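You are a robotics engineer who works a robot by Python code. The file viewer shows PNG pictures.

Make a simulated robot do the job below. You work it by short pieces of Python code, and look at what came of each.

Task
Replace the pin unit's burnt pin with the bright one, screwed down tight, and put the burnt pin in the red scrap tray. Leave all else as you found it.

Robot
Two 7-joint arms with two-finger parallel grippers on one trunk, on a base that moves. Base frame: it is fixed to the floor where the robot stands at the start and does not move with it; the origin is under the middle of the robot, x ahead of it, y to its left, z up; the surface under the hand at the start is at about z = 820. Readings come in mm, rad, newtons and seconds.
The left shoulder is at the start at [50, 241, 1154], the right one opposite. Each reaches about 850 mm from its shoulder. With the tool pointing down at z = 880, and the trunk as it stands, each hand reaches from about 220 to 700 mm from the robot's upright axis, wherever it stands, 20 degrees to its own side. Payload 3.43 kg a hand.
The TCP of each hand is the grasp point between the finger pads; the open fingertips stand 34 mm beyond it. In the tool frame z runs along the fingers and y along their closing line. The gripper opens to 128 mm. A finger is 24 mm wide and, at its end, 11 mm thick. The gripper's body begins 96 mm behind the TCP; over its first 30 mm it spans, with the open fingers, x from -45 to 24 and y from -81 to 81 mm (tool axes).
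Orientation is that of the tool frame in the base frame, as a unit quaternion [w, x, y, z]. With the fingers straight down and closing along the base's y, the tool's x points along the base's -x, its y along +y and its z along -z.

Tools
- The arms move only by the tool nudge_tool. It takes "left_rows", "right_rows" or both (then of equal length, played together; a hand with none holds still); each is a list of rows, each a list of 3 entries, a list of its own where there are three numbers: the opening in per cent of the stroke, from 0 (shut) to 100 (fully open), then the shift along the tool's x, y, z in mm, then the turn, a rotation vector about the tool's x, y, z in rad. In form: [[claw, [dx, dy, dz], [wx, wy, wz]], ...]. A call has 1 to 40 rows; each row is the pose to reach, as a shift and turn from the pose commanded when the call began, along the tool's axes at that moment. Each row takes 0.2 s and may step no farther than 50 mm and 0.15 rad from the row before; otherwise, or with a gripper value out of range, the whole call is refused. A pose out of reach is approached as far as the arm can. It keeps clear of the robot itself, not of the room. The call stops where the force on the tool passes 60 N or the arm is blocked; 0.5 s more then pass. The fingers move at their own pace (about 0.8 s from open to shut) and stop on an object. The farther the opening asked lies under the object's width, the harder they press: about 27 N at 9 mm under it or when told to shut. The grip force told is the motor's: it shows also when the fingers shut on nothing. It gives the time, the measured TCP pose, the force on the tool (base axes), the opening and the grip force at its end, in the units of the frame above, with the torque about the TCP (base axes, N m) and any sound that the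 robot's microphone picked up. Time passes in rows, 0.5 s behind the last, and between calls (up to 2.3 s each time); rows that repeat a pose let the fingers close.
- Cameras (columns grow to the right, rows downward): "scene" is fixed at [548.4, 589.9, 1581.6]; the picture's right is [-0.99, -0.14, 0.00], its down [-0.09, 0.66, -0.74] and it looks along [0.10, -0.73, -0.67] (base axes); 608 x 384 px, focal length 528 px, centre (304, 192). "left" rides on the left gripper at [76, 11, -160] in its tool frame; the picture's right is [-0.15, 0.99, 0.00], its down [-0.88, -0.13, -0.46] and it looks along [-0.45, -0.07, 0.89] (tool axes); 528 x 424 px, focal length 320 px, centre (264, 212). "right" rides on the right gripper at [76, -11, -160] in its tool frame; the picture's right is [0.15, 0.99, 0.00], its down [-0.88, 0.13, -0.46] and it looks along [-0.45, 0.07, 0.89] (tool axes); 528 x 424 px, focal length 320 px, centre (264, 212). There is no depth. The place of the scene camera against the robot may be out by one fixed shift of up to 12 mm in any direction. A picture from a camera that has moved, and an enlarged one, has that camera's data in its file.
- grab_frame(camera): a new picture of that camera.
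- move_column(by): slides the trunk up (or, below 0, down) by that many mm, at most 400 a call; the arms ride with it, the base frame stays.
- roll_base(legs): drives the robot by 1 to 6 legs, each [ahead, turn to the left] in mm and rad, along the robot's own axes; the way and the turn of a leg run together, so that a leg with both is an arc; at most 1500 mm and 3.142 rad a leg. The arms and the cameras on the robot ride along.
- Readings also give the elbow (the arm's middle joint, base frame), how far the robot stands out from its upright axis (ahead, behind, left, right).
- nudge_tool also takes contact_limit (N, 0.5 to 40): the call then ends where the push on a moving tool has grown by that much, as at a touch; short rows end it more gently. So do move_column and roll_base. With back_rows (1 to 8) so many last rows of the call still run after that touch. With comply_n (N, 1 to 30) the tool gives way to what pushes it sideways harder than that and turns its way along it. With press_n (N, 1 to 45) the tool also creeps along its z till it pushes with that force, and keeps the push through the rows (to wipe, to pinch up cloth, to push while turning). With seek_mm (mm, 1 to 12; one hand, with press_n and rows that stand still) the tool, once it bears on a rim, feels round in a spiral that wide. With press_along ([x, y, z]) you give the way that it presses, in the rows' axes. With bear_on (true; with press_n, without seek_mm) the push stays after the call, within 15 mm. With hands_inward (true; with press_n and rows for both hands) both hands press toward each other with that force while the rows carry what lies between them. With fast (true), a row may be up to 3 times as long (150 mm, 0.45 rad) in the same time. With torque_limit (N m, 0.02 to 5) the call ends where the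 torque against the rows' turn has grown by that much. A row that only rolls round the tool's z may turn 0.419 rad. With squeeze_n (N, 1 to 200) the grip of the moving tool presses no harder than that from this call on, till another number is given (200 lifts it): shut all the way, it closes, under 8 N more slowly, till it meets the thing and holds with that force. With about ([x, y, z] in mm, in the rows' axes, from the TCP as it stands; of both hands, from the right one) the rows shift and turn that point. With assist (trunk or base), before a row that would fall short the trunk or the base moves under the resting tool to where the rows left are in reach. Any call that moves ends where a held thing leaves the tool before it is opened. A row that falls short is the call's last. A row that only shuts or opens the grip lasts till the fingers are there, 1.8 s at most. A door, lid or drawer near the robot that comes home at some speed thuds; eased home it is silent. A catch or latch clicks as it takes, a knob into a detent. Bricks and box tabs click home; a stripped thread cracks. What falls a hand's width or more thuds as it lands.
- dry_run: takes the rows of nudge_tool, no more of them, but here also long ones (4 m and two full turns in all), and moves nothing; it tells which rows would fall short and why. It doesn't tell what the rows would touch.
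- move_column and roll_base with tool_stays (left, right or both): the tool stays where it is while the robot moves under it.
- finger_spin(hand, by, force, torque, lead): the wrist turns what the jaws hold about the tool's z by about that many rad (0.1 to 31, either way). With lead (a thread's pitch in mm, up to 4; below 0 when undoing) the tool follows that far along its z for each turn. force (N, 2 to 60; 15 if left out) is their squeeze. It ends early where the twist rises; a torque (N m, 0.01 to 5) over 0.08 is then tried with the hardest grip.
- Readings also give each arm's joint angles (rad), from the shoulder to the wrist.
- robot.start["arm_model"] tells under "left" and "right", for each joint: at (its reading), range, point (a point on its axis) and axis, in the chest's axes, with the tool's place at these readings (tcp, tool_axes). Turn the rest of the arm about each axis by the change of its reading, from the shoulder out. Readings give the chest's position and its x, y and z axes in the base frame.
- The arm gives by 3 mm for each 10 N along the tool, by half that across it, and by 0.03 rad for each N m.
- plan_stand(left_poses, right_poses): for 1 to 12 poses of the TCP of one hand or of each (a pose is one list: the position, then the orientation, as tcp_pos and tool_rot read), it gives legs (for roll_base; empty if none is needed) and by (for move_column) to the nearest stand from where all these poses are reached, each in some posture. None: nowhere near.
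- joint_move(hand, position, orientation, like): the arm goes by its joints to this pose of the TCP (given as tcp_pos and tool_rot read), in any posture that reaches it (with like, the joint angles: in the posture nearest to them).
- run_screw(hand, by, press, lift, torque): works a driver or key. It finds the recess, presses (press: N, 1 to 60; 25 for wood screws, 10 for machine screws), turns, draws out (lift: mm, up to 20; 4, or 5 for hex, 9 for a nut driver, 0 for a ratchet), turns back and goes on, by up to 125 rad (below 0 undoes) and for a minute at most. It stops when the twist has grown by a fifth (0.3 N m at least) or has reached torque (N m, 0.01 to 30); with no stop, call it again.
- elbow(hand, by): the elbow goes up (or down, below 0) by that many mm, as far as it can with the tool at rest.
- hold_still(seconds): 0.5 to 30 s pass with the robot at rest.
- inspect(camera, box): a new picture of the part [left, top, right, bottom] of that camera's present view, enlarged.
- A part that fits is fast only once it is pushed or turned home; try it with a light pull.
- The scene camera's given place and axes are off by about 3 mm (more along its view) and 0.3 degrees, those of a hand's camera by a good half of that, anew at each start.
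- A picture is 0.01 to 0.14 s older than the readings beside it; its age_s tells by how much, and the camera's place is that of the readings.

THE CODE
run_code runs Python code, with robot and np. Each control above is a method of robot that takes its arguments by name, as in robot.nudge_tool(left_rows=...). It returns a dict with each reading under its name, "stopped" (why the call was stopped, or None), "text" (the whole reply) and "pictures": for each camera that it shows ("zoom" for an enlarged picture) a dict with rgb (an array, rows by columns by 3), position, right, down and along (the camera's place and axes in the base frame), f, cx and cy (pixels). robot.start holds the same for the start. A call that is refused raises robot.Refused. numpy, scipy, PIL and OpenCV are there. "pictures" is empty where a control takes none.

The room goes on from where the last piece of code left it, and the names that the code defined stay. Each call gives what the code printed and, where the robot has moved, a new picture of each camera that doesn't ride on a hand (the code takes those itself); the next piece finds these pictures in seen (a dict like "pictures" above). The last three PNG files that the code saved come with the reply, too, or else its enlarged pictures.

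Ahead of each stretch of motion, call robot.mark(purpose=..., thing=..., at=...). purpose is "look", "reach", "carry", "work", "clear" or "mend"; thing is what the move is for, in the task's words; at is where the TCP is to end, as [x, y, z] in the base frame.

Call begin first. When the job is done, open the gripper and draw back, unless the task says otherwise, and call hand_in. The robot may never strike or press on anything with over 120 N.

Request:
begin()

```text
The code runs in /workdir/runs/start0.
time_s: 0.0
left_tcp_pos: [421.8, 132.9, 1167.4]
left_tool_rot: [0.0, -0.001, 1.0, -0.001]
left_wrist_force: [0.4, -0.7, 0.2]
left_wrist_torque: [0.01, 0.03, -0.03]
left_grip_width: 128.2
left_gripper_force: 0.0
left_joint angles: [1.976, 0.51, -1.307, 1.569, -1.18, 2.011, -1.943]
left_elbow: [303.8, 375.5, 1270.7]
right_tcp_pos: [385.0, -212.3, 1173.4]
right_tool_rot: [0.0, 0.0, 1.0, 0.0]
right_wrist_force: [0.0, 0.5, -0.9]
right_wrist_torque: [-0.02, -0.02, 0.01]
right_grip_width: 127.9
right_gripper_force: 0.1
right_joint angles: [-0.375, 2.525, 0.815, 1.745, -0.689, 1.576, -2.386]
right_elbow: [159.3, -408.9, 1395.0]
trunk travel left (down, up): [-325.0, 76.0]
robot x, y, heading: [1.7, 1.2, -0.003]
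stands out: [465.0, 280.0, 444.0, 483.0]
chest position: [-0.1, 0.1, 1153.4]
chest axes: [[1.0, 0.0, 0.0], [0.0, 1.0, 0.0], [0.0, 0.0, 1.0]]
at 0 s; pictures: scene
```

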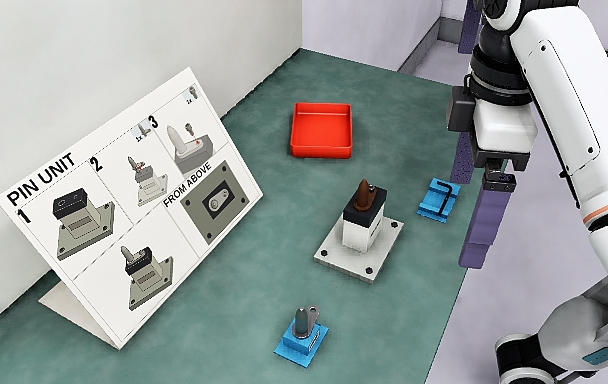

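```python
from PIL import Image
import json
def save(p,name):
    Image.fromarray(p['rgb']).save(name)
print(robot.start.keys())
print(robot.start['arm_model'])
r=robot.inspect(camera='scene',box=[0,60,270,350])
save(r['pictures']['zoom'],'a.png'); print(r['pictures']['zoom']['rgb'].shape)
r=robot.grab_frame(camera='left'); L0=r['pictures']['left']; save(L0,'b.png')
r=robot.grab_frame(camera='right'); R0=r['pictures']['right']; save(R0,'c.png')
print({k:v for k,v in L0.items() if k!='rgb'})
print({k:v for k,v in R0.items() if k!='rgb'})
S0=robot.start['pictures']['scene']
print({k:v for k,v in S0.items() if k!='rgb'})
```

```text
dict_keys(['stopped', 'text', 'time_s', 'left_tcp_pos', 'left_tool_rot', 'left_wrist_force', 'left_wrist_torque', 'left_grip_width', 'left_gripper_force', 'left_joint angles', 'left_elbow', 'right_tcp_pos', 'right_tool_rot', 'right_wrist_force', 'right_wrist_torque', 'right_grip_width', 'right_gripper_force', 'right_joint angles', 'right_elbow', 'trunk travel left (down, up)', 'robot x, y, heading', 'stands out', 'chest position', 'chest axes', 'pictures', 'arm_model'])
{'left': {'at': [1.97641, 0.50876, -1.30673, 1.56923, -1.18037, 2.00992, -1.9422], 'range': [[-1.15192, 2.96706], [-0.40143, 2.56563], [-2.56563, 2.56563], [0.03491, 2.51327], [-2.86234, 2.86234], [-2.00713, 2.00713], [-3.00197, 3.00197]], 'point': [[50.0, 176.8, 0.0], [50.0, 241.2, 0.0], [124.6, 286.5, 32.1], [305.3, 375.3, 115.4], [353.1, 304.2, 163.1], [420.5, 132.4, 250.0], [420.5, 132.3, 195.0]], 'axis': [[0.0, -1.0, 0.0], [-0.3947, 0.0, 0.9188], [-0.8024, -0.4872, -0.3447], [0.4978, -0.228, -0.8368], [-0.3303, 0.8422, -0.426], [0.931, 0.3649, -0.0004], [0.0001, 0.001, 1.0]], 'slides': [False, False, False, False, False, False, False], 'tcp': [420.5, 132.2, 14.0], 'tool_axes':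 [[-1.0, -0.0021, 0.0001], [-0.0021, 1.0, -0.001], [-0.0001, -0.001, -1.0]]}, 'right': {'at': [-0.37594, 2.52497, 0.81507, 1.74498, -0.68975, 1.57656, -2.38639], 'range': [[-1.15192, 2.96706], [-0.40143, 2.56563], [-2.56563, 2.56563], [0.03491, 2.51327], [-2.86234, 2.86234], [-2.00713, 2.00713], [-3.00197, 3.00197]], 'point': [[50.0, -176.7, 0.0], [50.0, -241.1, 0.0], [77.9, -294.9, 70.6], [158.7, -408.5, 238.0], [237.3, -352.1, 254.0], [385.9, -212.4, 255.3], [385.9, -212.4, 200.3]], 'axis': [[0.0, -1.0, 0.0], [-0.9301, 0.0, 0.3672], [0.2996, -0.5783, 0.7588], [-0.5313, 0.5595, 0.6361], [0.7285, 0.685, 0.006], [-0.685, 0.7286, -0.0002], [0.0004, 0.0, -1.0]], 'slides': [False, False, False, False, False, False, False], 'tcp': [386.0, -212.4, 19.3], 'tool_axes': [[-1.0, 0.0007, -0.0004], [0.0007, 1.0, 0.0], [0.0004, 0.0, -1.0]]}}
(384, 608, 3)
{'position': array([ 346. ,  143.8, 1326.1]), 'right': array([ 1.449e-01,  9.894e-01, -6.000e-04]), 'down': array([ 0.88  , -0.1286,  0.4572]), 'along': array([ 0.4523, -0.0668, -0.8894]), 'f': 320.3, 'cx': 264.0, 'cy': 212.0, 'age_s': 0.042}
{'position': array([ 309.6, -222.7, 1333.6]), 'right': array([-0.1446,  0.9895,  0.0013]), 'down': array([0.8802, 0.128 , 0.457 ]), 'along': array([ 0.452 ,  0.0672, -0.8895]), 'f': 320.3, 'cx': 264.0, 'cy': 212.0, 'age_s': 0.05}
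{'position': array([ 548.4,  589.9, 1581.6]), 'right': array([-0.9906, -0.1368,  0.    ]), 'down': array([-0.0919,  0.6649, -0.7413]), 'along': array([ 0.1014, -0.7343, -0.6712]), 'f': 527.5, 'cx': 304.0, 'cy': 192.0, 'age_s': 0.099}
at 0 s; pictures: a.png, b.png, c.png
```

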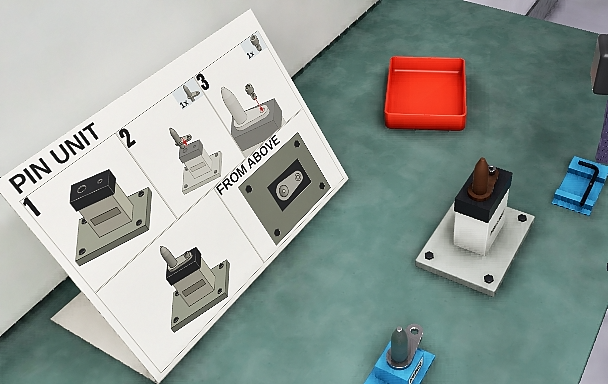

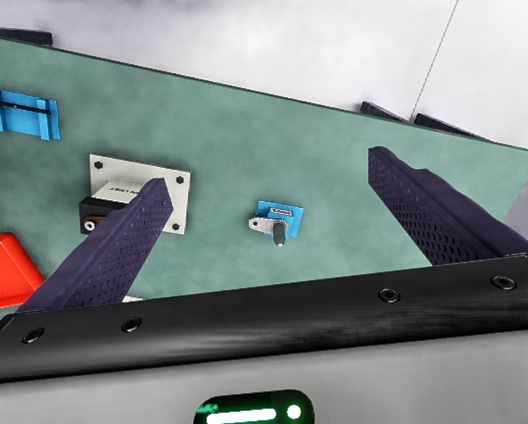

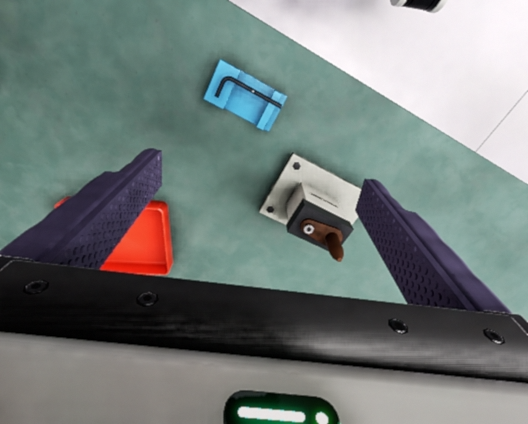

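```python
Z={}
def zoom(cam,box,name=None):
    r=robot.inspect(camera=cam,box=[int(round(b)) for b in box])
    p=r['pictures']['zoom']
    if name: save(p,name)
    return p
Z['s1']=zoom('scene',[90,70,230,215],'a.png')
Z['s2']=zoom('scene',[165,150,265,255],'b.png')
Z['s3']=zoom('scene',[20,170,190,325],'c.png')
print({k:v for k,v in Z['s1'].items() if k!='rgb'})
```

```text
{'position': array([ 548.4,  589.9, 1581.6]), 'right': array([-0.9906, -0.1368,  0.    ]), 'down': array([-0.0919,  0.6649, -0.7413]), 'along': array([ 0.1014, -0.7343, -0.6712]), 'f': 1397.0, 'cx': 685.4, 'cy': 323.1, 'age_s': 0.099}
at 0 s; pictures: a.png, b.png, c.png
```

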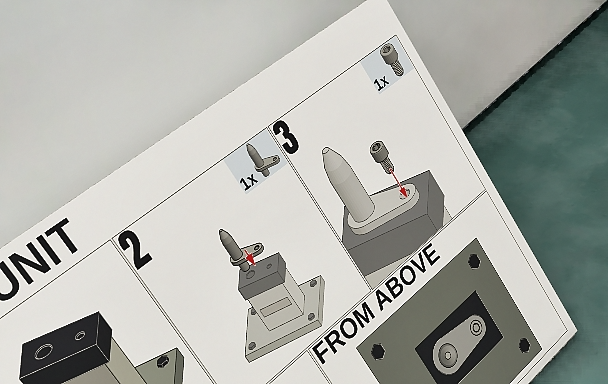

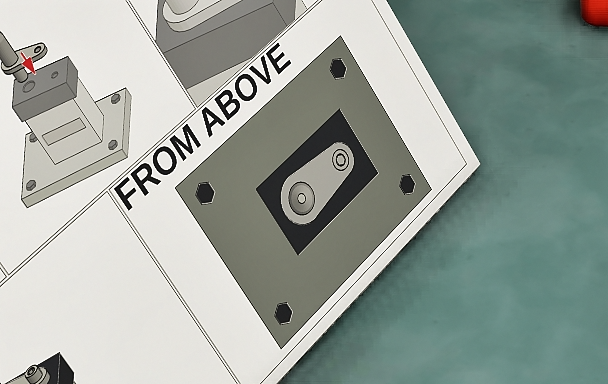

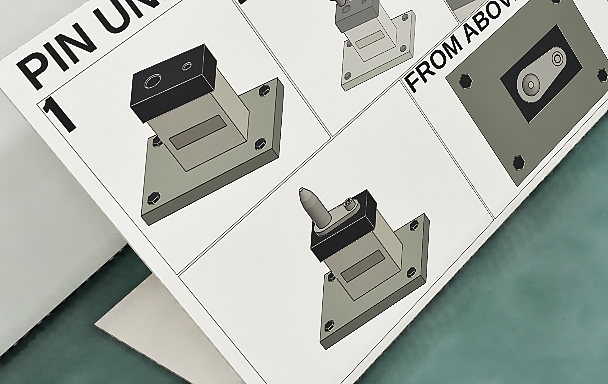

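```python
Z['su']=zoom('scene',[300,170,420,290],'a.png')
Z['sk']=zoom('scene',[400,170,480,230],'b.png')
Z['sp']=zoom('scene',[260,295,350,375],'c.png')
```

```text
at 0 s; pictures: a.png, b.png, c.png
```

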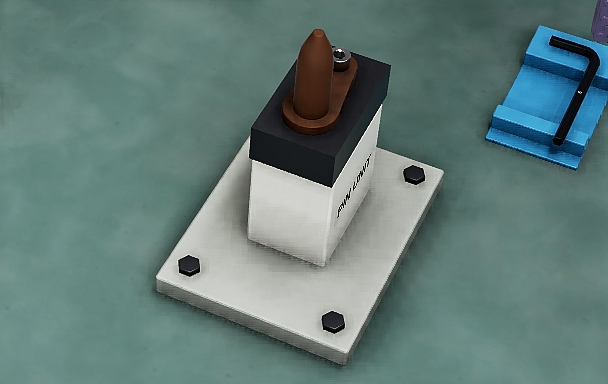

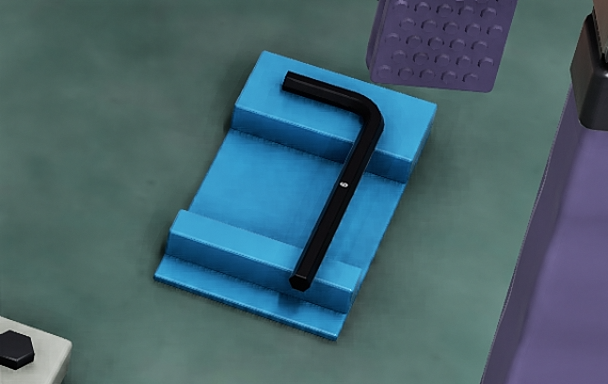

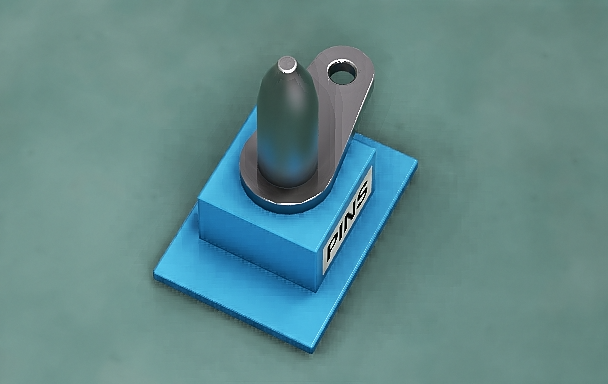

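```python
Z['ru']=zoom('right',[255,150,375,270],'a.png')
Z['rk']=zoom('right',[195,50,295,135],'b.png')
Z['lp']=zoom('left',[235,185,320,255],'c.png')
```

```text
at 0 s; pictures: a.png, b.png, c.png
```

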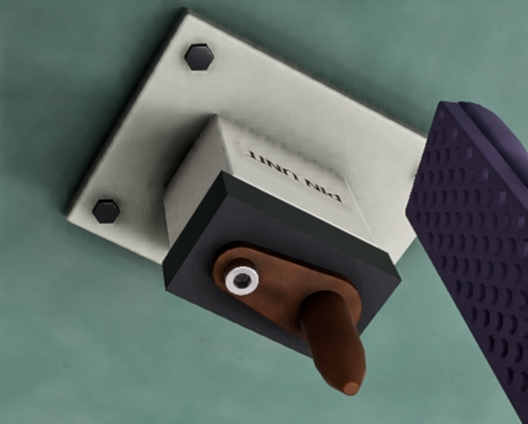

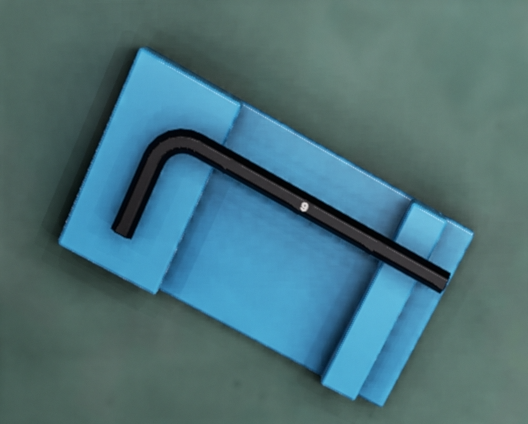

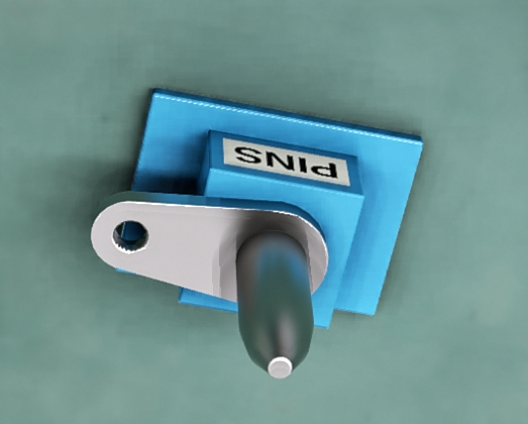

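```python
np.set_printoptions(precision=2,suppress=True,linewidth=150)
def ray(p,u,v):
    d=np.array(p['along'])+np.array(p['right'])*(u-p['cx'])/p['f']+np.array(p['down'])*(v-p['cy'])/p['f']
    return np.array(p['position'],float),d/np.linalg.norm(d)
def tri(*obs):
    A=np.zeros((3,3));b=np.zeros(3);rs=[]
    for p,u,v in obs:
        o,d=ray(p,u,v);M=np.eye(3)-np.outer(d,d);A+=M;b+=M@o;rs.append((o,M))
    x=np.linalg.solve(A,b)
    return x,np.array([np.linalg.norm(M@(x-o)) for o,M in rs])
def onz(p,u,v,z):
    o,d=ray(p,u,v);return o+d*(z-o[2])/d[2]
def proj(p,x):
    d=np.array(x,float)-p['position'];zz=d@p['along']
    return np.array([p['cx']+p['f']*(d@p['right'])/zz,p['cy']+p['f']*(d@p['down'])/zz])
print('burnt tip',tri((Z['su'],319,32),(Z['ru'],351,388)))
print('screw',tri((Z['su'],340,55),(Z['ru'],241.5,280)))
print('bolt near-right',tri((Z['su'],414,172),(Z['ru'],199,57)))
print('block corner',tri((Z['su'],391,66),(Z['ru'],226,197)))
print('block corner2',tri((Z['su'],335,159),(Z['ru'],397,297)))
print('plate corner',tri((Z['su'],444,171),(Z['ru'],185,13)))
print('key mark',tri((Z['sk'],344,185),(Z['rk'],304,206)))
print('key long end',tri((Z['sk'],300,284),(Z['rk'],446,282)))
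print('key short end',tri((Z['sk'],285,81),(Z['rk'],122,235)))
print('bright tip',tri((Z['sp'],287,64),(Z['lp'],280,368)))
print('bright hole',tri((Z['sp'],342,71),(Z['lp'],130,237)))
print('holder base corner',tri((Z['sp'],311,348),(Z['lp'],422,141)))
Z['lu']=zoom('left',[65,140,205,250],'a.png')
Z['lk']=zoom('left',[0,80,80,150],'b.png')
Z['st']=zoom('scene',[275,90,370,170],'c.png')
```

```text
burnt tip (array([537.25, -91.96, 996.91]), array([2.18, 2.18]))
screw (array([ 524.08, -129.13,  949.93]), array([1.75, 1.75]))
bolt near-right (array([ 470.68, -146.86,  845.61]), array([2.04, 2.04]))
block corner (array([ 494.88, -139.47,  936.57]), array([1.09, 1.09]))
block corner2 (array([525.71, -60.88, 937.85]), array([1.84, 1.84]))
plate corner (array([ 452.42, -156.  ,  840.27]), array([1.43, 1.43]))
key mark (array([ 367.83, -229.87,  849.11]), array([1.09, 1.09]))
key long end (array([ 383.16, -185.96,  845.62]), array([1.19, 1.19]))
key short end (array([ 383.53, -280.98,  846.9 ]), array([1.11, 1.11]))
bright tip (array([614.51, 127.62, 921.01]), array([2.57, 2.57]))
bright hole (array([601.26,  90.68, 868.27]), array([2.49, 2.49]))
holder base corner (array([600.45, 173.87, 835.33]), array([2.27, 2.27]))
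at 0 s; pictures: a.png, b.png, c.png
```

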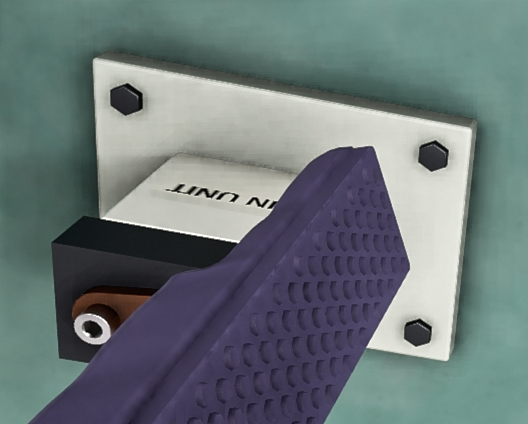

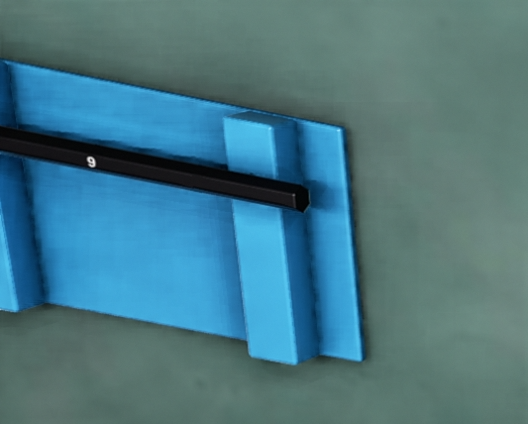

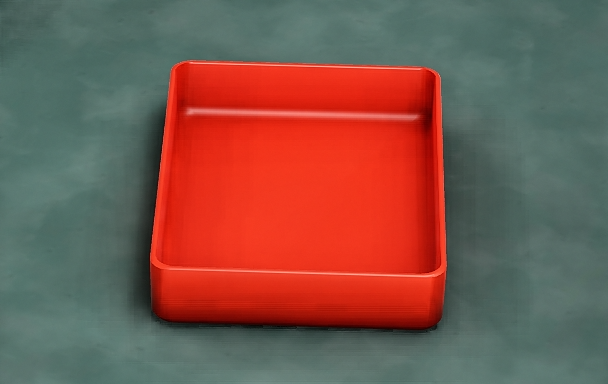

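```python
pts={'screw':[(Z['su'],340,55),(Z['ru'],241.5,280),(Z['lu'],92,328)],
'bolt':[(Z['su'],414,172),(Z['ru'],199,57),(Z['lu'],126,100)],
'plate':[(Z['su'],444,171),(Z['ru'],185,13),(Z['lu'],94,59)],
'block':[(Z['su'],391,66),(Z['ru'],226,197),(Z['lu'],52,243)],
'mark':[(Z['sk'],344,185),(Z['rk'],304,206),(Z['lk'],91,162)],
'kend':[(Z['sk'],300,284),(Z['rk'],446,282),(Z['lk'],302,198)]}
for k,o in pts.items():
    x,res=tri(o[1],o[2]); oo,d=ray(*o[0]); M=np.eye(3)-np.outer(d,d)
    print(k,x,res,'scene shift',M@(x-oo))
print(robot.start['text'])
```

```text
screw [ 527.4  -126.57  941.48] [0.43 0.43] scene shift [ 1.92  5.88 -6.77]
bolt [ 473.54 -144.38  833.43] [0.86 0.86] scene shift [ 1.49  7.84 -8.02]
plate [ 455.47 -153.97  828.21] [0.96 0.96] scene shift [ 2.34  7.28 -7.63]
block [ 498.23 -137.2   927.25] [0.13 0.13] scene shift [ 2.62  5.87 -6.85]
mark [ 369.03 -229.77  836.71] [0.78 0.78] scene shift [ 1.45  6.24 -7.34]
kend [ 384.62 -184.78  833.84] [0.85 0.85] scene shift [ 1.39  6.53 -7.2 ]
time_s: 0.0
left_tcp_pos: [421.8, 132.9, 1167.4]
left_tool_rot: [0.0, -0.001, 1.0, -0.001]
left_wrist_force: [0.4, -0.7, 0.2]
left_wrist_torque: [0.01, 0.03, -0.03]
left_grip_width: 128.2
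left_gripper_force: 0.0
left_joint angles: [1.976, 0.51, -1.307, 1.569, -1.18, 2.011, -1.943]
left_elbow: [303.8, 375.5, 1270.7]
right_tcp_pos: [385.0, -212.3, 1173.4]
right_tool_rot: [0.0, 0.0, 1.0, 0.0]
right_wrist_force: [0.0, 0.5, -0.9]
right_wrist_torque: [-0.02, -0.02, 0.01]
right_grip_width: 127.9
right_gripper_force: 0.1
right_joint angles: [-0.375, 2.525, 0.815, 1.745, -0.689, 1.576, -2.386]
right_elbow: [159.3, -408.9, 1395.0]
trunk travel left (down, up): [-325.0, 76.0]
robot x, y, heading: [1.7, 1.2, -0.003]
stands out: [465.0, 280.0, 444.0, 483.0]
chest position: [-0.1, 0.1, 1153.4]
chest axes: [[1.0, 0.0, 0.0], [0.0, 1.0, 0.0], [0.0, 0.0, 1.0]]
at 0 s; pictures: none, as the robot has not moved
```

```python
SH=np.array([1.9,6.6,-7.3])
def fix(p):
    q=dict(p); q['position']=np.array(p['position'],float)+SH; return q
for k in ['su','sk','sp','st','s1','s2','s3']:
    if not Z[k].get('fixed'):
        Z[k]=fix(Z[k]); Z[k]['fixed']=True
print('burnt tip',tri((Z['su'],319,32),(Z['ru'],351,388)))
print('screw',tri(*pts['screw']))
print('block',tri(*pts['block']))
print('block corner2',tri((Z['su'],335,159),(Z['ru'],397,297)))
for uv in [(251,129),(335,159),(391,66)]: print(' block',onz(Z['su'],*uv,927.3))
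for uv in [(226,197),(397,297),(165,288)]: print(' block r',onz(Z['ru'],*uv,927.3))
print('plate',tri(*pts['plate']))
for uv in [(156,278),(347,354),(444,171)]: print(' plate',onz(Z['su'],*uv,829))
print('key mark',tri(*pts['mark']))
print('key long end',tri(*pts['kend']))
print('key short end',tri((Z['sk'],285,81),(Z['rk'],122,235)))
print('bright tip',tri((Z['sp'],287,64),(Z['lp'],280,368)))
print('bright hole',tri((Z['sp'],342,71),(Z['lp'],130,237)))
print('holder base corner',tri((Z['sp'],311,348),(Z['lp'],422,141)))
print('holder top corner',tri((Z['sp'],321,254),(Z['lp'],364,194)))
print('key holder corners',tri((Z['sk'],437,104),(Z['rk'],141,47)),tri((Z['sk'],265,51),(Z['rk'],59,243)),tri((Z['sk'],236,106),(Z['rk'],157,293)),tri((Z['sk'],412,162),(Z['rk'],241,104)))
print('rail',tri((Z['sk'],181,210),(Z['rk'],321,380)),tri((Z['sk'],170,231),(Z['rk'],352,396)),tri((Z['sk'],363,268),(Z['rk'],413,202)))
print('base',tri((Z['sk'],154,277),(Z['rk'],382,405)),tri((Z['sk'],337,337),(Z['rk'],473,233)))
for uv in [(172,62),(440,68),(446,275),(150,266)]: print('tray',onz(Z['st'],*uv,850))
for uv in [(155,322),(440,329)]: print('tray bottom',onz(Z['st'],*uv,820))
```

```text
burnt tip (array([540.72, -88.29, 988.51]), array([0.25, 0.25]))
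screw (array([ 525.1, -127.1,  947.8]), array([3.89, 1.71, 4.01]))
block (array([ 495.85, -137.45,  934.15]), array([3.68, 1.41, 4.21]))
block corner2 (array([528.91, -56.92, 929.02]), array([3.42, 3.42]))
 block [572.72 -73.26 927.3 ]
 block [525.91 -56.27 927.3 ]
 block [ 497.55 -135.9   927.3 ]
 block r [ 498.06 -137.21  927.3 ]
 block r [533.46 -56.99 927.3 ]
 block r [ 543.12 -153.86  927.3 ]
plate (array([ 453.49, -153.84,  837.7 ]), array([3.9 , 2.11, 4.76]))
 plate [620.48 -43.9  829.  ]
 plate [508.69  -3.5  829.  ]
 plate [ 455.09 -154.18  829.  ]
key mark (array([ 368.46, -228.58,  845.68]), array([3.74, 1.61, 4.51]))
key long end (array([ 383.88, -184.27,  842.64]), array([3.69, 1.77, 4.47]))
key short end (array([ 384.77, -282.31,  833.29]), array([0.27, 0.27]))
bright tip (array([618.94, 128.92, 909.88]), array([0.35, 0.35]))
bright hole (array([605.64,  90.97, 855.52]), array([0.33, 0.33]))
holder base corner (array([604.57, 175.88, 822.96]), array([0.09, 0.09]))
holder top corner (array([604.39, 157.12, 849.5 ]), array([0.78, 0.78]))
key holder corners (array([ 334.11, -281.43,  829.81]), array([0.66, 0.66])) (array([ 390.12, -301.17,  829.9 ]), array([0.11, 0.11])) (array([ 400.62, -270.94,  830.09]), array([0.47, 0.47])) (array([ 344.62, -251.56,  829.55]), array([0.47, 0.47]))
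rail (array([ 419.69, -218.18,  829.32]), array([0.68, 0.68])) (array([ 423.32, -207.93,  829.16]), array([0.76, 0.76])) (array([ 363.78, -198.14,  830.28]), array([0.57, 0.57]))
base (array([ 427.12, -197.63,  818.18]), array([0.65, 0.65])) (array([ 371.07, -177.96,  818.68]), array([0.47, 0.47]))
tray [ 727.81 -523.41  850.  ]
tray [ 588.32 -536.88  850.  ]
tray [ 572.8  -359.66  850.  ]
tray [ 711.75 -347.52  850.  ]
tray bottom [ 709.17 -343.21  820.  ]
tray bottom [ 573.6  -356.51  820.  ]
at 0 s; pictures: none, as the robot has not moved
```

```python
u,v=proj(R0,[527.4,-126.6,941.5]); print(u,v)
Z['rs']=zoom('right',[u-22,v-18,u+22,v+18],'a.png'); print(Z['rs']['f'])
Z['sf']=zoom('scene',[430,140,540,280],'b.png')
u,v=proj(L0,[527.4,-126.6,941.5])
Z['ls']=zoom('left',[u-22,v-18,u+22,v+18],'c.png'); print(Z['ls']['f'])
for uv in [(230,0),(528,180)]: print(onz(R0,*uv,816))
for uv in [(0,38),(528,150)]: print(onz(L0,*uv,816))
```

```text
308.5402755889015 229.5222153311147
3773.0
3773.0
[ 259.57 -275.91  816.  ]
[445.29 259.38 816.  ]
[ 280.88 -220.6   816.  ]
[555.27 547.12 816.  ]
at 0 s; pictures: a.png, b.png, c.png
```

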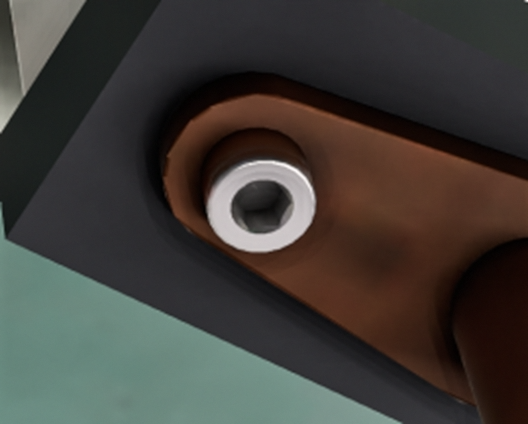

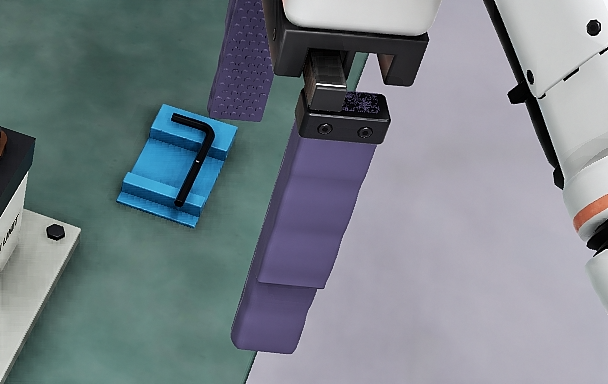

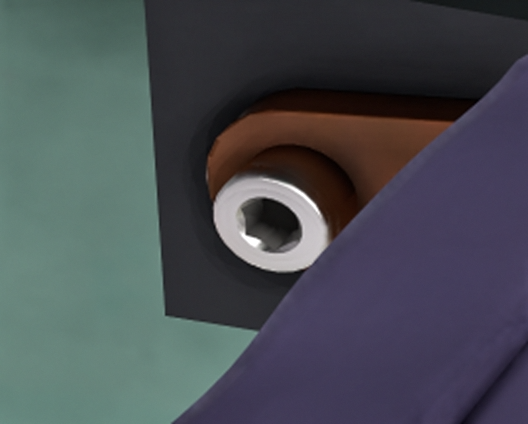

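```python
import cv2
from scipy.spatial.transform import Rotation as Rot
def projN(p,X):
    d=X-np.array(p['position'],float);zz=d@p['along']
    return np.stack([p['cx']+p['f']*(d@p['right'])/zz,p['cy']+p['f']*(d@p['down'])/zz],-1)
def ortho(p,c,half,n=500,ex=(1,0,0),ey=(0,1,0),grid=None,gamma=1.0):
    # picture right = ex, up = ey
    ex=np.array(ex,float);ey=np.array(ey,float)
    t=(np.arange(n)+0.5-n/2)*2*half/n
    X=np.array(c,float)+t[None,:,None]*ex-t[:,None,None]*ey
    uv=projN(p,X)-0.5
    im=cv2.remap(np.ascontiguousarray(p['rgb']),uv[...,0].astype('f4'),uv[...,1].astype('f4'),cv2.INTER_CUBIC)
    if gamma!=1: im=(255*(im/255.)**gamma).astype('u1')
    if grid:
        for g in np.arange(-np.floor(half/grid)*grid,half+1e-6,grid):
            k=int(round(n/2+g*n/2/half))
            cv2.line(im,(k,0),(k,8 if abs(g)>1e-6 else 25),(255,255,0),1);cv2.line(im,(0,k),(8 if abs(g)>1e-6 else 25,k),(255,255,0),1)
    return im
def sv(ims,name): Image.fromarray(np.hstack(ims)).save(name)
print(tri((Z['rs'],261,206),(Z['ls'],271,224)))
c=tri((Z['rs'],261,206),(Z['ls'],271,224))[0]
sv([ortho(Z['rs'],c,10,grid=1),ortho(Z['ls'],c,10,grid=1)],'a.png')
sv([ortho(Z['rk'],[372,-238,833.3],70,700,grid=10,gamma=.7),ortho(Z['sk'],[372,-238,833.3],70,700,grid=10,gamma=.7)],'b.png')
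Z['rf']=zoom('right',[0,130,180,275],'c.png')
```

```text
(array([ 527.73, -126.36,  941.62]), array([0.46, 0.46]))
at 0 s; pictures: a.png, b.png, c.png
```

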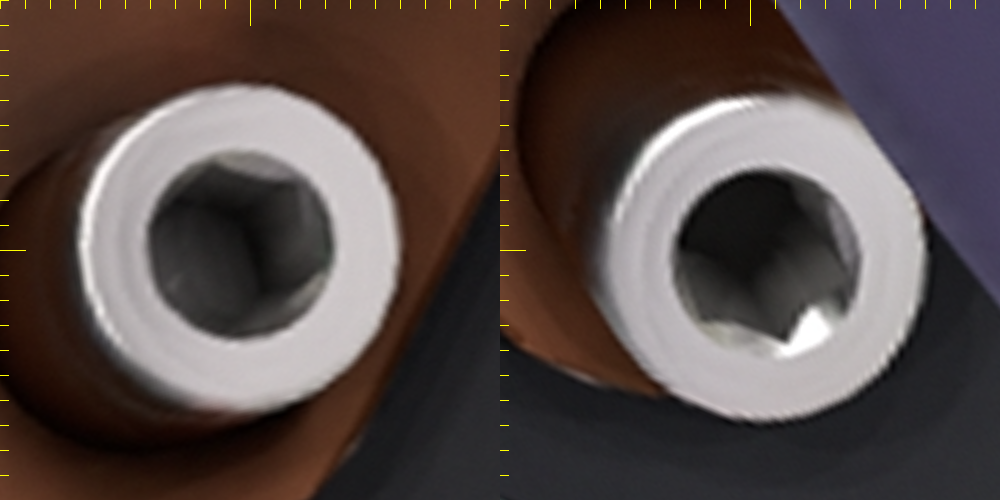

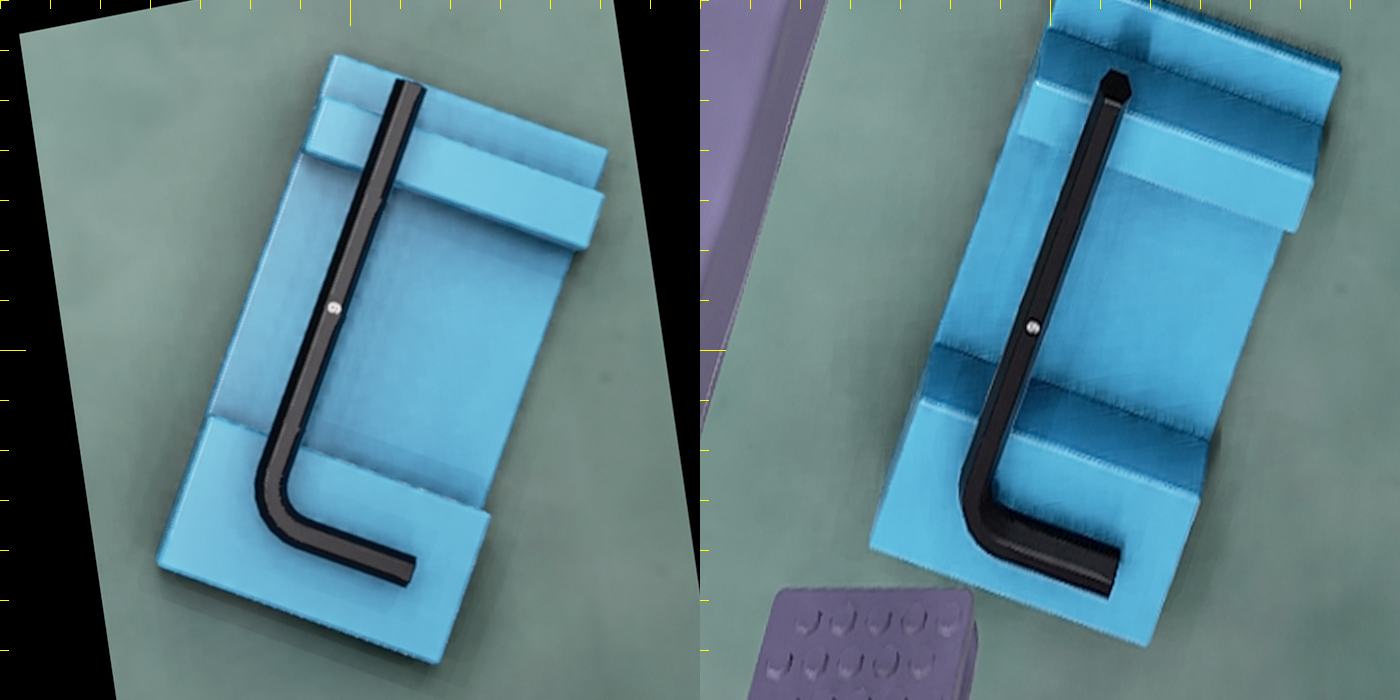

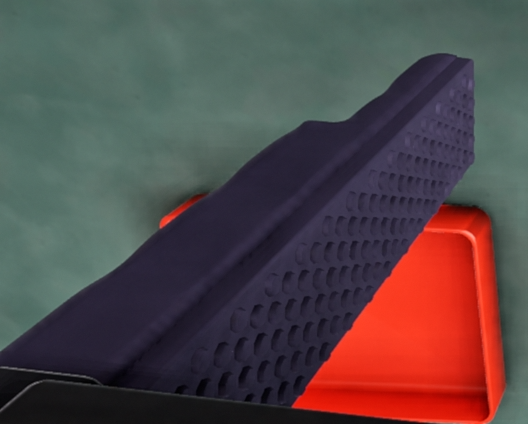

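```python
def q2R(q): return Rot.from_quat([q[1],q[2],q[3],q[0]]).as_matrix()
def R2q(R):
    q=Rot.from_matrix(R).as_quat(); return [q[3],q[0],q[1],q[2]]
st=robot.start
Rr=q2R(st['right_tool_rot']);pr=np.array(st['right_tcp_pos'])
a_=np.array([np.cos(np.radians(70.7)),np.sin(np.radians(70.7)),0]); s_=np.array([a_[1],-a_[0],0])
# finger side face
im1=ortho(Z['rf'],pr+Rr@np.array([12,-74,-15]),55,660,ex=Rr[:,1],ey=-Rr[:,2],grid=10,gamma=.6)
Image.fromarray(im1).save('a.png')
E=np.array([384.6,-184.8,833.5])
u,v=proj(L0,E); Z['le']=zoom('left',[max(0,u-22),v-18,u+22,v+18])
u,v=proj(fix(S0),E); Z['se']=fix(zoom('scene',[u-25,v-16,u+25,v+16]))
u,v=proj(R0,E); Z['re']=zoom('right',[u-22,v-18,u+22,v+18])
sv([ortho(Z['le'],E,10,400,ex=-s_,ey=(0,0,1),grid=1,gamma=.5),ortho(Z['se'],E,10,400,ex=-s_,ey=(0,0,1),grid=1,gamma=.5),ortho(Z['re'],E,10,400,ex=s_,ey=a_,grid=1,gamma=.5)],'b.png')
```

```text
at 0 s; pictures: a.png, b.png
```

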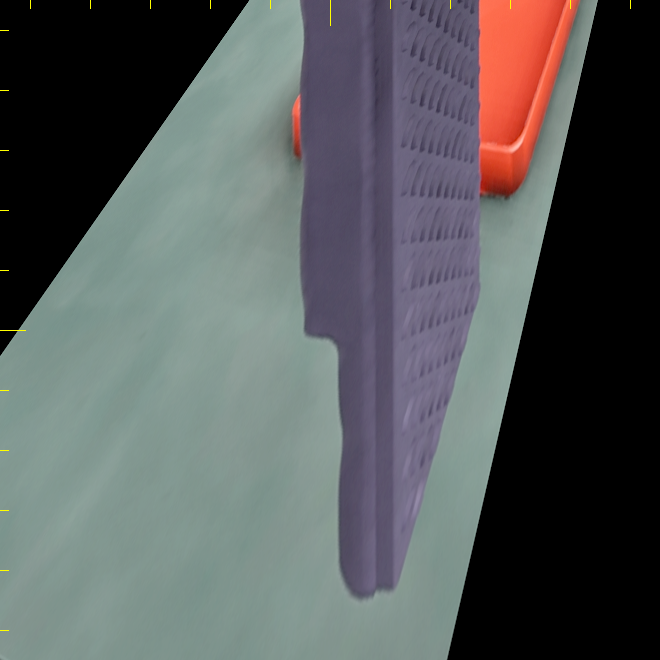

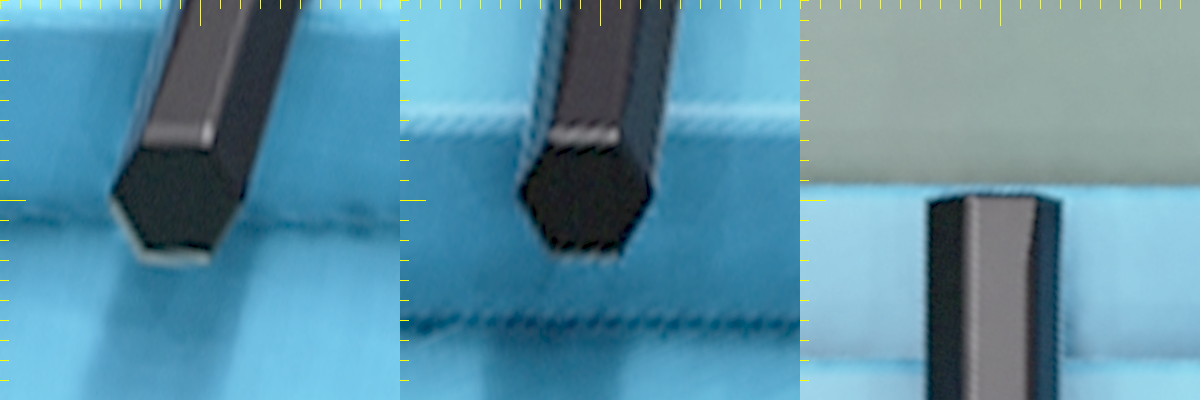

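```python
from scipy.optimize import least_squares
AM=robot.start['arm_model']
def fk(hand,q,chest=None):
    m=AM[hand];R=np.eye(3);t=np.zeros(3);P=[]
    for i in range(7):
        ax=np.array(m['axis'][i]);ax=ax/np.linalg.norm(ax);p=np.array(m['point'][i])
        P.append(R@p+t)
        Ri=Rot.from_rotvec(ax*(q[i]-m['at'][i])).as_matrix()
        t=t+R@(p-Ri@p);R=R@Ri
    pos=R@np.array(m['tcp'])+t;Rt=R@np.array(m['tool_axes']).T
    if chest is None: chest=(np.array([0,0,1153.4]),np.eye(3))
    return chest[0]+chest[1]@pos,chest[1]@Rt,[chest[0]+chest[1]@x for x in P]
def ik(hand,pos,R,q0,chest=None,w=1.0,mid=0.0):
    rg=np.array(AM[hand]['range']);lo=rg[:,0]+.05;hi=rg[:,1]-.05;q0=np.clip(q0,lo+1e-3,hi-1e-3)
    def f(q):
        p,Rt,_=fk(hand,q,chest)
        return np.r_[p-pos,300*Rot.from_matrix(Rt@R.T).as_rotvec(),w*(q-q0),mid*((q-(lo+hi)/2)/((hi-lo)/2))**3]
    s=least_squares(f,q0,bounds=(lo,hi));return s.x,np.linalg.norm(s.fun[:6])
def hd(deg): return np.array([np.cos(np.radians(deg)),np.sin(np.radians(deg)),0.])
UP=np.array([0,0,1.])
def frame(x,z):
    z=np.array(z,float);z/=np.linalg.norm(z);x=np.array(x,float);x=x-z*(x@z);x/=np.linalg.norm(x);return np.stack([x,np.cross(z,x),z],1)
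c30,s30=np.cos(np.pi/6),.5
KC=np.array([354.2,-271.7,833.3])
SC=np.array([527.7,-126.4,941.6])
def pick_pose(sg=-1,A=55,d=6.5):
    R=frame(sg*a_,s30*s_-c30*UP);return KC+A*a_-(34-d)*R[:,2],R
def use_pose(psi,sg=-1,A=55,d=6.5,h=0):
    R=frame(sg*hd(psi),c30*hd(psi+90)-s30*UP);return SC+UP*(32.2+h)+A*hd(psi)-(34-d)*R[:,2],R
def chest(x=0,y=0,yaw=0,z=0): return (np.array([x,y,1153.4+z]),Rot.from_euler('z',yaw,degrees=True).as_matrix())
rng=np.random.default_rng(0)
def sols(hand,pos,R,ch,n=25):
    rg=np.array(AM[hand]['range']);out=[]
    for i in range(n):
        q,e=ik(hand,pos,R,rng.uniform(rg[:,0],rg[:,1]),ch,w=.01,mid=1.0)
        if e<1 and not any(np.abs(q-o).max()<.3 for o in out): out.append(q)
    return out
ch=chest(yaw=-10)
for nm,(p,R) in {'pick-':pick_pose(-1),'pick+':pick_pose(1),'use-75-':use_pose(-75),'use-15-':use_pose(-15),'use-135-':use_pose(-135)}.items():
    print(nm,p)
    for q in sols('right',p,R,ch,14): print('   ',q,'elbow',fk('right',q,ch)[2][3])
```

```text
pick- [ 359.4  -215.25  857.12]
    [ 0.67  0.61 -1.06  2.37 -2.73  1.93  2.95] elbow [ 147.15 -437.78  952.87]
    [ 1.81  0.56 -2.19  2.37 -2.29  1.33 -2.57] elbow [ 244.37 -439.94 1205.81]
    [ 0.03 -0.09 -0.43  2.37 -0.37 -1.96 -1.22] elbow [  41.93 -215.8   846.2 ]
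    [ 1.49  0.69 -1.88  2.37  0.77 -1.55  0.37] elbow [ 222.52 -468.59 1126.94]
pick+ [ 359.4  -215.25  857.12]
    [ 1.76  0.58 -2.15  2.37  0.84 -1.37 -2.6 ] elbow [ 241.71 -445.87 1194.28]
    [ 0.61  0.59 -1.    2.37  0.37 -1.96  2.89] elbow [ 139.86 -429.2   940.31]
    [ 1.59  0.66 -1.98  2.37 -2.34  1.49  0.43] elbow [ 230.   -462.7  1150.71]
    [ 0.03 -0.09 -0.43  2.37 -0.37 -1.96  1.92] elbow [  41.95 -215.77  846.21]
use-75- [ 518.93 -185.69  987.55]
    [-1.1   2.45  0.86  2.18 -2.81  0.77  0.23] elbow [ 198.46 -469.52 1253.7 ]
    [ 0.54  0.43 -0.52  2.18  0.4  -1.34  1.96] elbow [ 145.21 -391.41  915.97]
    [ 1.08  0.82 -1.19  2.18 -2.66  1.07 -0.6 ] elbow [ 168.6  -492.06 1053.4 ]
use-15- [ 574.66 -163.64  987.55]
    [ 1.89  0.47 -2.38  1.18  0.23  0.9   2.95] elbow [ 253.46 -420.62 1227.38]
    [ 1.94 -0.32  2.52  1.18  1.76  1.6   2.49] elbow [ 301.88 -211.69 1245.94]
    [ 1.08  0.48 -0.79  1.18  1.84 -1.29  0.52] elbow [ 235.68 -419.64 1034.02]
    [ 1.11  0.5  -0.85  1.18 -1.25  1.26 -2.63] elbow [ 235.13 -425.23 1041.49]
    [ 1.93  0.42 -2.5   1.18 -2.76 -0.92 -0.27] elbow [ 257.4  -408.46 1240.66]
use-135- [ 471.97 -148.45  987.55]
    [ 0.46 -0.34 -0.78  1.83 -1.04 -1.93  2.4 ] elbow [ 165.2  -154.43  902.07]
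    [ 0.45 -0.35 -0.78  1.83  2.1   1.92 -0.75] elbow [ 164.18 -153.06  901.94]
    [ 2.04 -0.11 -2.13  1.83 -1.9   1.71  0.92] elbow [ 289.71 -243.7  1282.86]
at 0 s; pictures: none, as the robot has not moved
```

```python
from scipy.spatial.transform import Slerp
CMD={};LAST={'r':robot.start};OPEN={'left':100.,'right':100.}
def meas(hand,r=None):
    r=r or LAST['r'];return np.array(r[hand+'_tcp_pos'],float),q2R(r[hand+'_tool_rot'])
for h in ('left','right'): CMD[h]=meas(h)
def rel(hand,p,R,claw):
    p0,R0_=CMD[hand]
    return [float(claw),[float(x) for x in R0_.T@(p-p0)],[float(x) for x in Rot.from_matrix(R0_.T@R).as_rotvec()]]
def seg(P0,P1,step=40,astep=.13,n=None,ease=False):
    (p0,Ra),(p1,Rb)=P0,P1
    rv=Rot.from_matrix(Ra.T@Rb).as_rotvec()
    k=1.5 if ease else 1
    if n is None: n=max(1,int(np.ceil(k*max(np.linalg.norm(p1-p0)/step,np.linalg.norm(rv)/astep))))
    out=[]
    for i in range(1,n+1):
        t=i/n
        if ease: t=t*t*(3-2*t)
        out.append((p0+(p1-p0)*t,Ra@Rot.from_rotvec(rv*t).as_matrix()))
    return out
def dry(hand,poses,claw=15):
    r=robot.dry_run(**{hand+'_rows':[rel(hand,p,R,claw) for p,R in poses]});return r['text']
pp,Rp=pick_pose()
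pre=(pp-60*Rp[:,2],Rp)
print(dry('right',[pre,(pp,Rp)]))
pp2,Rp2=pick_pose(1)
print(dry('right',[(pp2-60*Rp2[:,2],Rp2),(pp2,Rp2)]))
print(dry('right',[use_pose(-75,h=40),use_pose(-75),use_pose(-45),use_pose(-15),use_pose(10)]))
print(dry('left',[(SC+UP*100,frame(hd(180),-UP)),(SC+UP*27,frame(hd(180),-UP))]))
```

```text
right hand would fall short: row 1, 2 (row 1: joint 4 at its end (1 is at the shoulder); short by 60.0 mm and 0.297 rad; another posture of the arm reaches the last pose; with assist the robot looks for a place from which the rows are in reach)
right hand would fall short: row 1, 2 (row 1: joint 4 at its end (1 is at the shoulder); short by 92.0 mm and 0.663 rad; another posture of the arm reaches the last pose; with assist the robot looks for a place from which the rows are in reach)
right hand would fall short: row 5 (row 5: joint 1, 2 at its end (1 is at the shoulder); short by 16.0 mm and 0.262 rad; another posture of the arm reaches the last pose; with assist the robot looks for a place from which the rows are in reach)
left hand would fall short: row 1, 2 (row 1: the arm would meet the robot's body; short by 35.0 mm and 0.0 rad; no clear posture reaches the last pose from here; it does with the base 200.0 mm ahead and 0.0 to the left; it does with the tool turned by [-0.262, 0.0, 0.0] rad about the base axes; with assist the robot looks for a place from which the rows are in reach)
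at 0 s; pictures: scene
```

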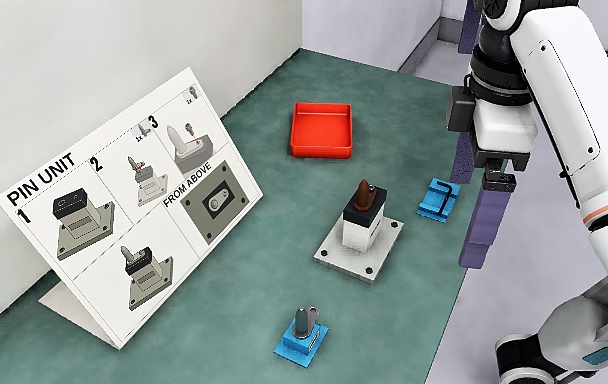

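```python
def PL(P): return [float(x) for x in P[0]]+[float(x) for x in R2q(P[1])]
BP=np.array([618.9,128.9,855.5]); UPN=np.array([540.9,-88.5,933.4])
def pin_pose(base,head,tilt,h=24,d=12):
    t=np.radians(tilt);z=np.sin(t)*hd(head)-np.cos(t)*UP
    R=frame(-hd(head) if tilt<89 else -UP,z)
    return base+UP*h-(34-d)*z,R
Lp=[PL((SC+UP*100,frame(hd(150),-UP))),PL((SC+UP*27,frame(hd(150),-UP)))]
for tilt in (30,45):
    Rp_=[PL((pp+40*UP,Rp)),PL((pp,Rp)),PL(use_pose(-75)),PL(use_pose(-15)),PL(pin_pose(BP,30,tilt)),PL(pin_pose(UPN,30,tilt)),PL(pin_pose(np.array([630,-420,840.]),-15,60))]
    print(tilt,robot.plan_stand(left_poses=Lp,right_poses=Rp_)['text'])
print(robot.plan_stand(left_poses=Lp)['text'])
print(robot.plan_stand(left_poses=Lp,right_poses=Rp_[:4])['text'])
```

```text
30 legs: None
by: None
45 legs: [[0.0, 0.785], [106.1, 0.0], [0.0, -1.309]]
by: 0.0
legs: [[0.0, -1.107], [167.7, 0.0], [0.0, 1.107]]
by: 0.0
legs: [[0.0, -0.785], [106.1, 0.0], [0.0, 0.524]]
by: 0.0
at 0 s; pictures: scene
```

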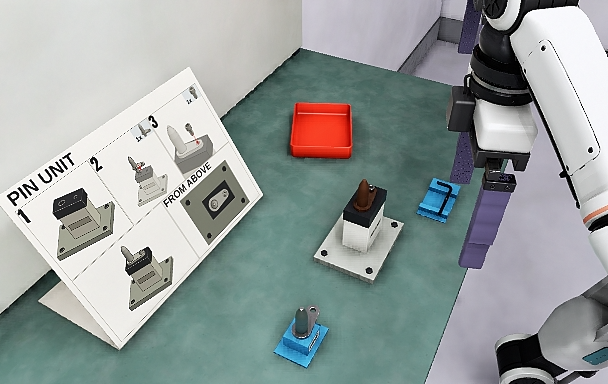

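```python
import time
def arc(ahead,turn):
    t=np.radians(turn)
    return (ahead*np.sin(t)/t,ahead*(1-np.cos(t))/t,turn) if abs(t)>1e-6 else (ahead,0,0)
def tf(P,stand):
    Rz=Rot.from_euler('z',stand[2],degrees=True).as_matrix()
    return (Rz.T@(P[0]-np.array([stand[0],stand[1],0])),Rz.T@P[1])
def ok(hand,Ps,stand):
    r=robot.plan_stand(**{hand+'_poses':[PL(tf(P,stand)) for P in Ps]})
    return 'ok' if r['legs']==[] and not r['by'] else ('by%d'%r['by'] if r['legs']==[] else 'no')
t0=time.time()
for ah,tu in [(0,-20),(0,-28),(50,-15),(50,-22),(50,-30),(90,-22),(90,-30)]:
    sd=arc(ah,tu)
    print(ah,tu,'L',ok('left',[(SC+UP*70,frame(hd(150),-UP)),(SC+UP*27,frame(hd(150),-UP))],sd),
      'key',ok('right',[(pp+40*UP,Rp),(pp,Rp)],sd),'use',ok('right',[use_pose(-75),use_pose(-15)],sd),
      'bright',ok('right',[pin_pose(BP,30,45)],sd),round(time.time()-t0))
Z['base']=zoom('scene',[420,260,608,384],'a.png')
```

```text
0 -20 L no key ok use no bright no 1
0 -28 L ok key ok use no bright no 3
50 -15 L no key ok use ok bright no 4
50 -22 L ok key ok use no bright no 5
50 -30 L ok key ok use no bright no 6
90 -22 L ok key ok use ok bright no 7
90 -30 L ok key ok use no bright no 8
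at 0 s; pictures: scene, a.png
```

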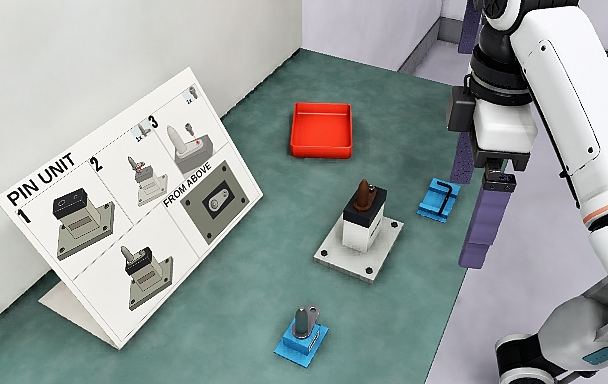

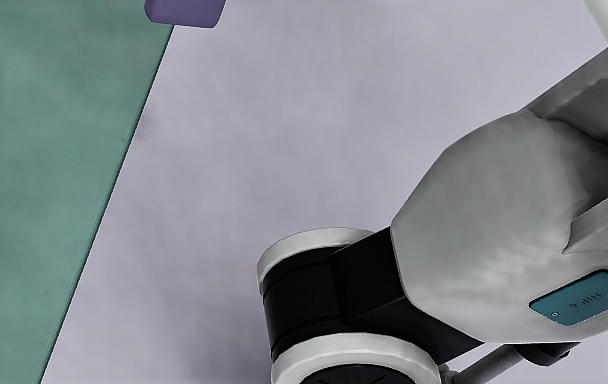

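```python
TR=np.array([610,-400,835.])
for ah,tu in [(0,-10),(50,-15),(70,-18),(90,-15),(90,-22),(120,-22),(120,-30)]:
    sd=arc(ah,tu)
    print(ah,tu,'| Lscrew',ok('left',[(SC+UP*27,frame(hd(150),-UP))],sd),'Rscrew',ok('right',[(SC+UP*27,frame(hd(180),-UP))],sd),
      'key',ok('right',[(pp+40*UP,Rp),(pp,Rp)],sd),'use',ok('right',[use_pose(-75),use_pose(-25)],sd),
      '| Ltray',[ok('left',[pin_pose(TR,-55,t)],sd) for t in (60,75)],'Lunit',[ok('left',[pin_pose(UPN,-35,t)],sd) for t in (0,30)],
      'Lbright',[ok('left',[pin_pose(BP,-35,t)],sd) for t in (0,30)],'Rbright',[ok('right',[pin_pose(BP,h,t)],sd) for h,t in ((35,55),(50,55),(40,70))])
```

```text
0 -10 | Lscrew no Rscrew no key ok use ok | Ltray ['no', 'no'] Lunit ['no', 'ok'] Lbright ['no', 'ok'] Rbright ['no', 'no', 'by-100']
50 -15 | Lscrew no Rscrew no key ok use ok | Ltray ['no', 'no'] Lunit ['ok', 'ok'] Lbright ['ok', 'ok'] Rbright ['by-100', 'no', 'ok']
70 -18 | Lscrew ok Rscrew no key ok use ok | Ltray ['no', 'no'] Lunit ['ok', 'ok'] Lbright ['ok', 'ok'] Rbright ['by-100', 'no', 'ok']
90 -15 | Lscrew ok Rscrew ok key no use ok | Ltray ['no', 'no'] Lunit ['ok', 'ok'] Lbright ['ok', 'ok'] Rbright ['ok', 'ok', 'ok']
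90 -22 | Lscrew ok Rscrew no key ok use ok | Ltray ['by-100', 'by-100'] Lunit ['ok', 'ok'] Lbright ['ok', 'ok'] Rbright ['by-100', 'no', 'ok']
120 -22 | Lscrew ok Rscrew no key no use ok | Ltray ['ok', 'ok'] Lunit ['ok', 'ok'] Lbright ['ok', 'ok'] Rbright ['ok', 'ok', 'ok']
120 -30 | Lscrew ok Rscrew no key ok use ok | Ltray ['ok', 'ok'] Lunit ['ok', 'ok'] Lbright ['ok', 'ok'] Rbright ['no', 'no', 'no']
at 0 s; pictures: scene
```

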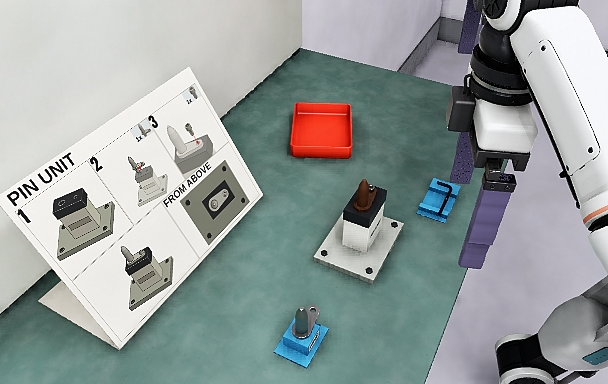

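```python
def ok2(hand,Ps,stand):
    o='left' if hand=='right' else 'right'
    park=[350,380 if o=='left' else -380,1050,0,0,1,0]
    r=robot.plan_stand(**{hand+'_poses':[PL(tf(P,stand)) for P in Ps],o+'_poses':[park]*len(Ps)})
    return 'ok' if r['legs']==[] and not r['by'] else ('by%d'%r['by'] if r['legs']==[] else 'no')
for ah,tu in [(0,-10),(0,-20),(50,-10),(50,-15),(70,-15),(70,-18),(80,-18),(90,-15),(90,-18)]:
    sd=arc(ah,tu)
    print(ah,tu,'| Lscrew',ok2('left',[(SC+UP*27,frame(hd(150),-UP))],sd),'Rscrew',ok2('right',[(SC+UP*27,frame(hd(180),-UP))],sd),
      'key',ok2('right',[(pp+30*UP,Rp),(pp,Rp)],sd),'use',ok2('right',[use_pose(-75),use_pose(-15)],sd),
      'Rbright',[ok2('right',[pin_pose(BP,h,t)],sd) for h,t in ((35,45),(35,55),(35,62),(40,70))])
```

```text
0 -10 | Lscrew no Rscrew no key ok use no Rbright ['no', 'no', 'no', 'by-100']
0 -20 | Lscrew no Rscrew no key ok use no Rbright ['no', 'no', 'no', 'no']
50 -10 | Lscrew no Rscrew ok key no use ok Rbright ['no', 'ok', 'ok', 'ok']
50 -15 | Lscrew no Rscrew no key ok use ok Rbright ['no', 'by-100', 'ok', 'ok']
70 -15 | Lscrew ok Rscrew ok key no use ok Rbright ['no', 'ok', 'ok', 'ok']
70 -18 | Lscrew ok Rscrew no key ok use ok Rbright ['no', 'by-100', 'ok', 'ok']
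80 -18 | Lscrew ok Rscrew no key no use ok Rbright ['no', 'ok', 'ok', 'ok']
90 -15 | Lscrew ok Rscrew ok key no use ok Rbright ['ok', 'ok', 'ok', 'ok']
90 -18 | Lscrew ok Rscrew no key no use ok Rbright ['no', 'ok', 'ok', 'ok']
at 0 s; pictures: scene
```

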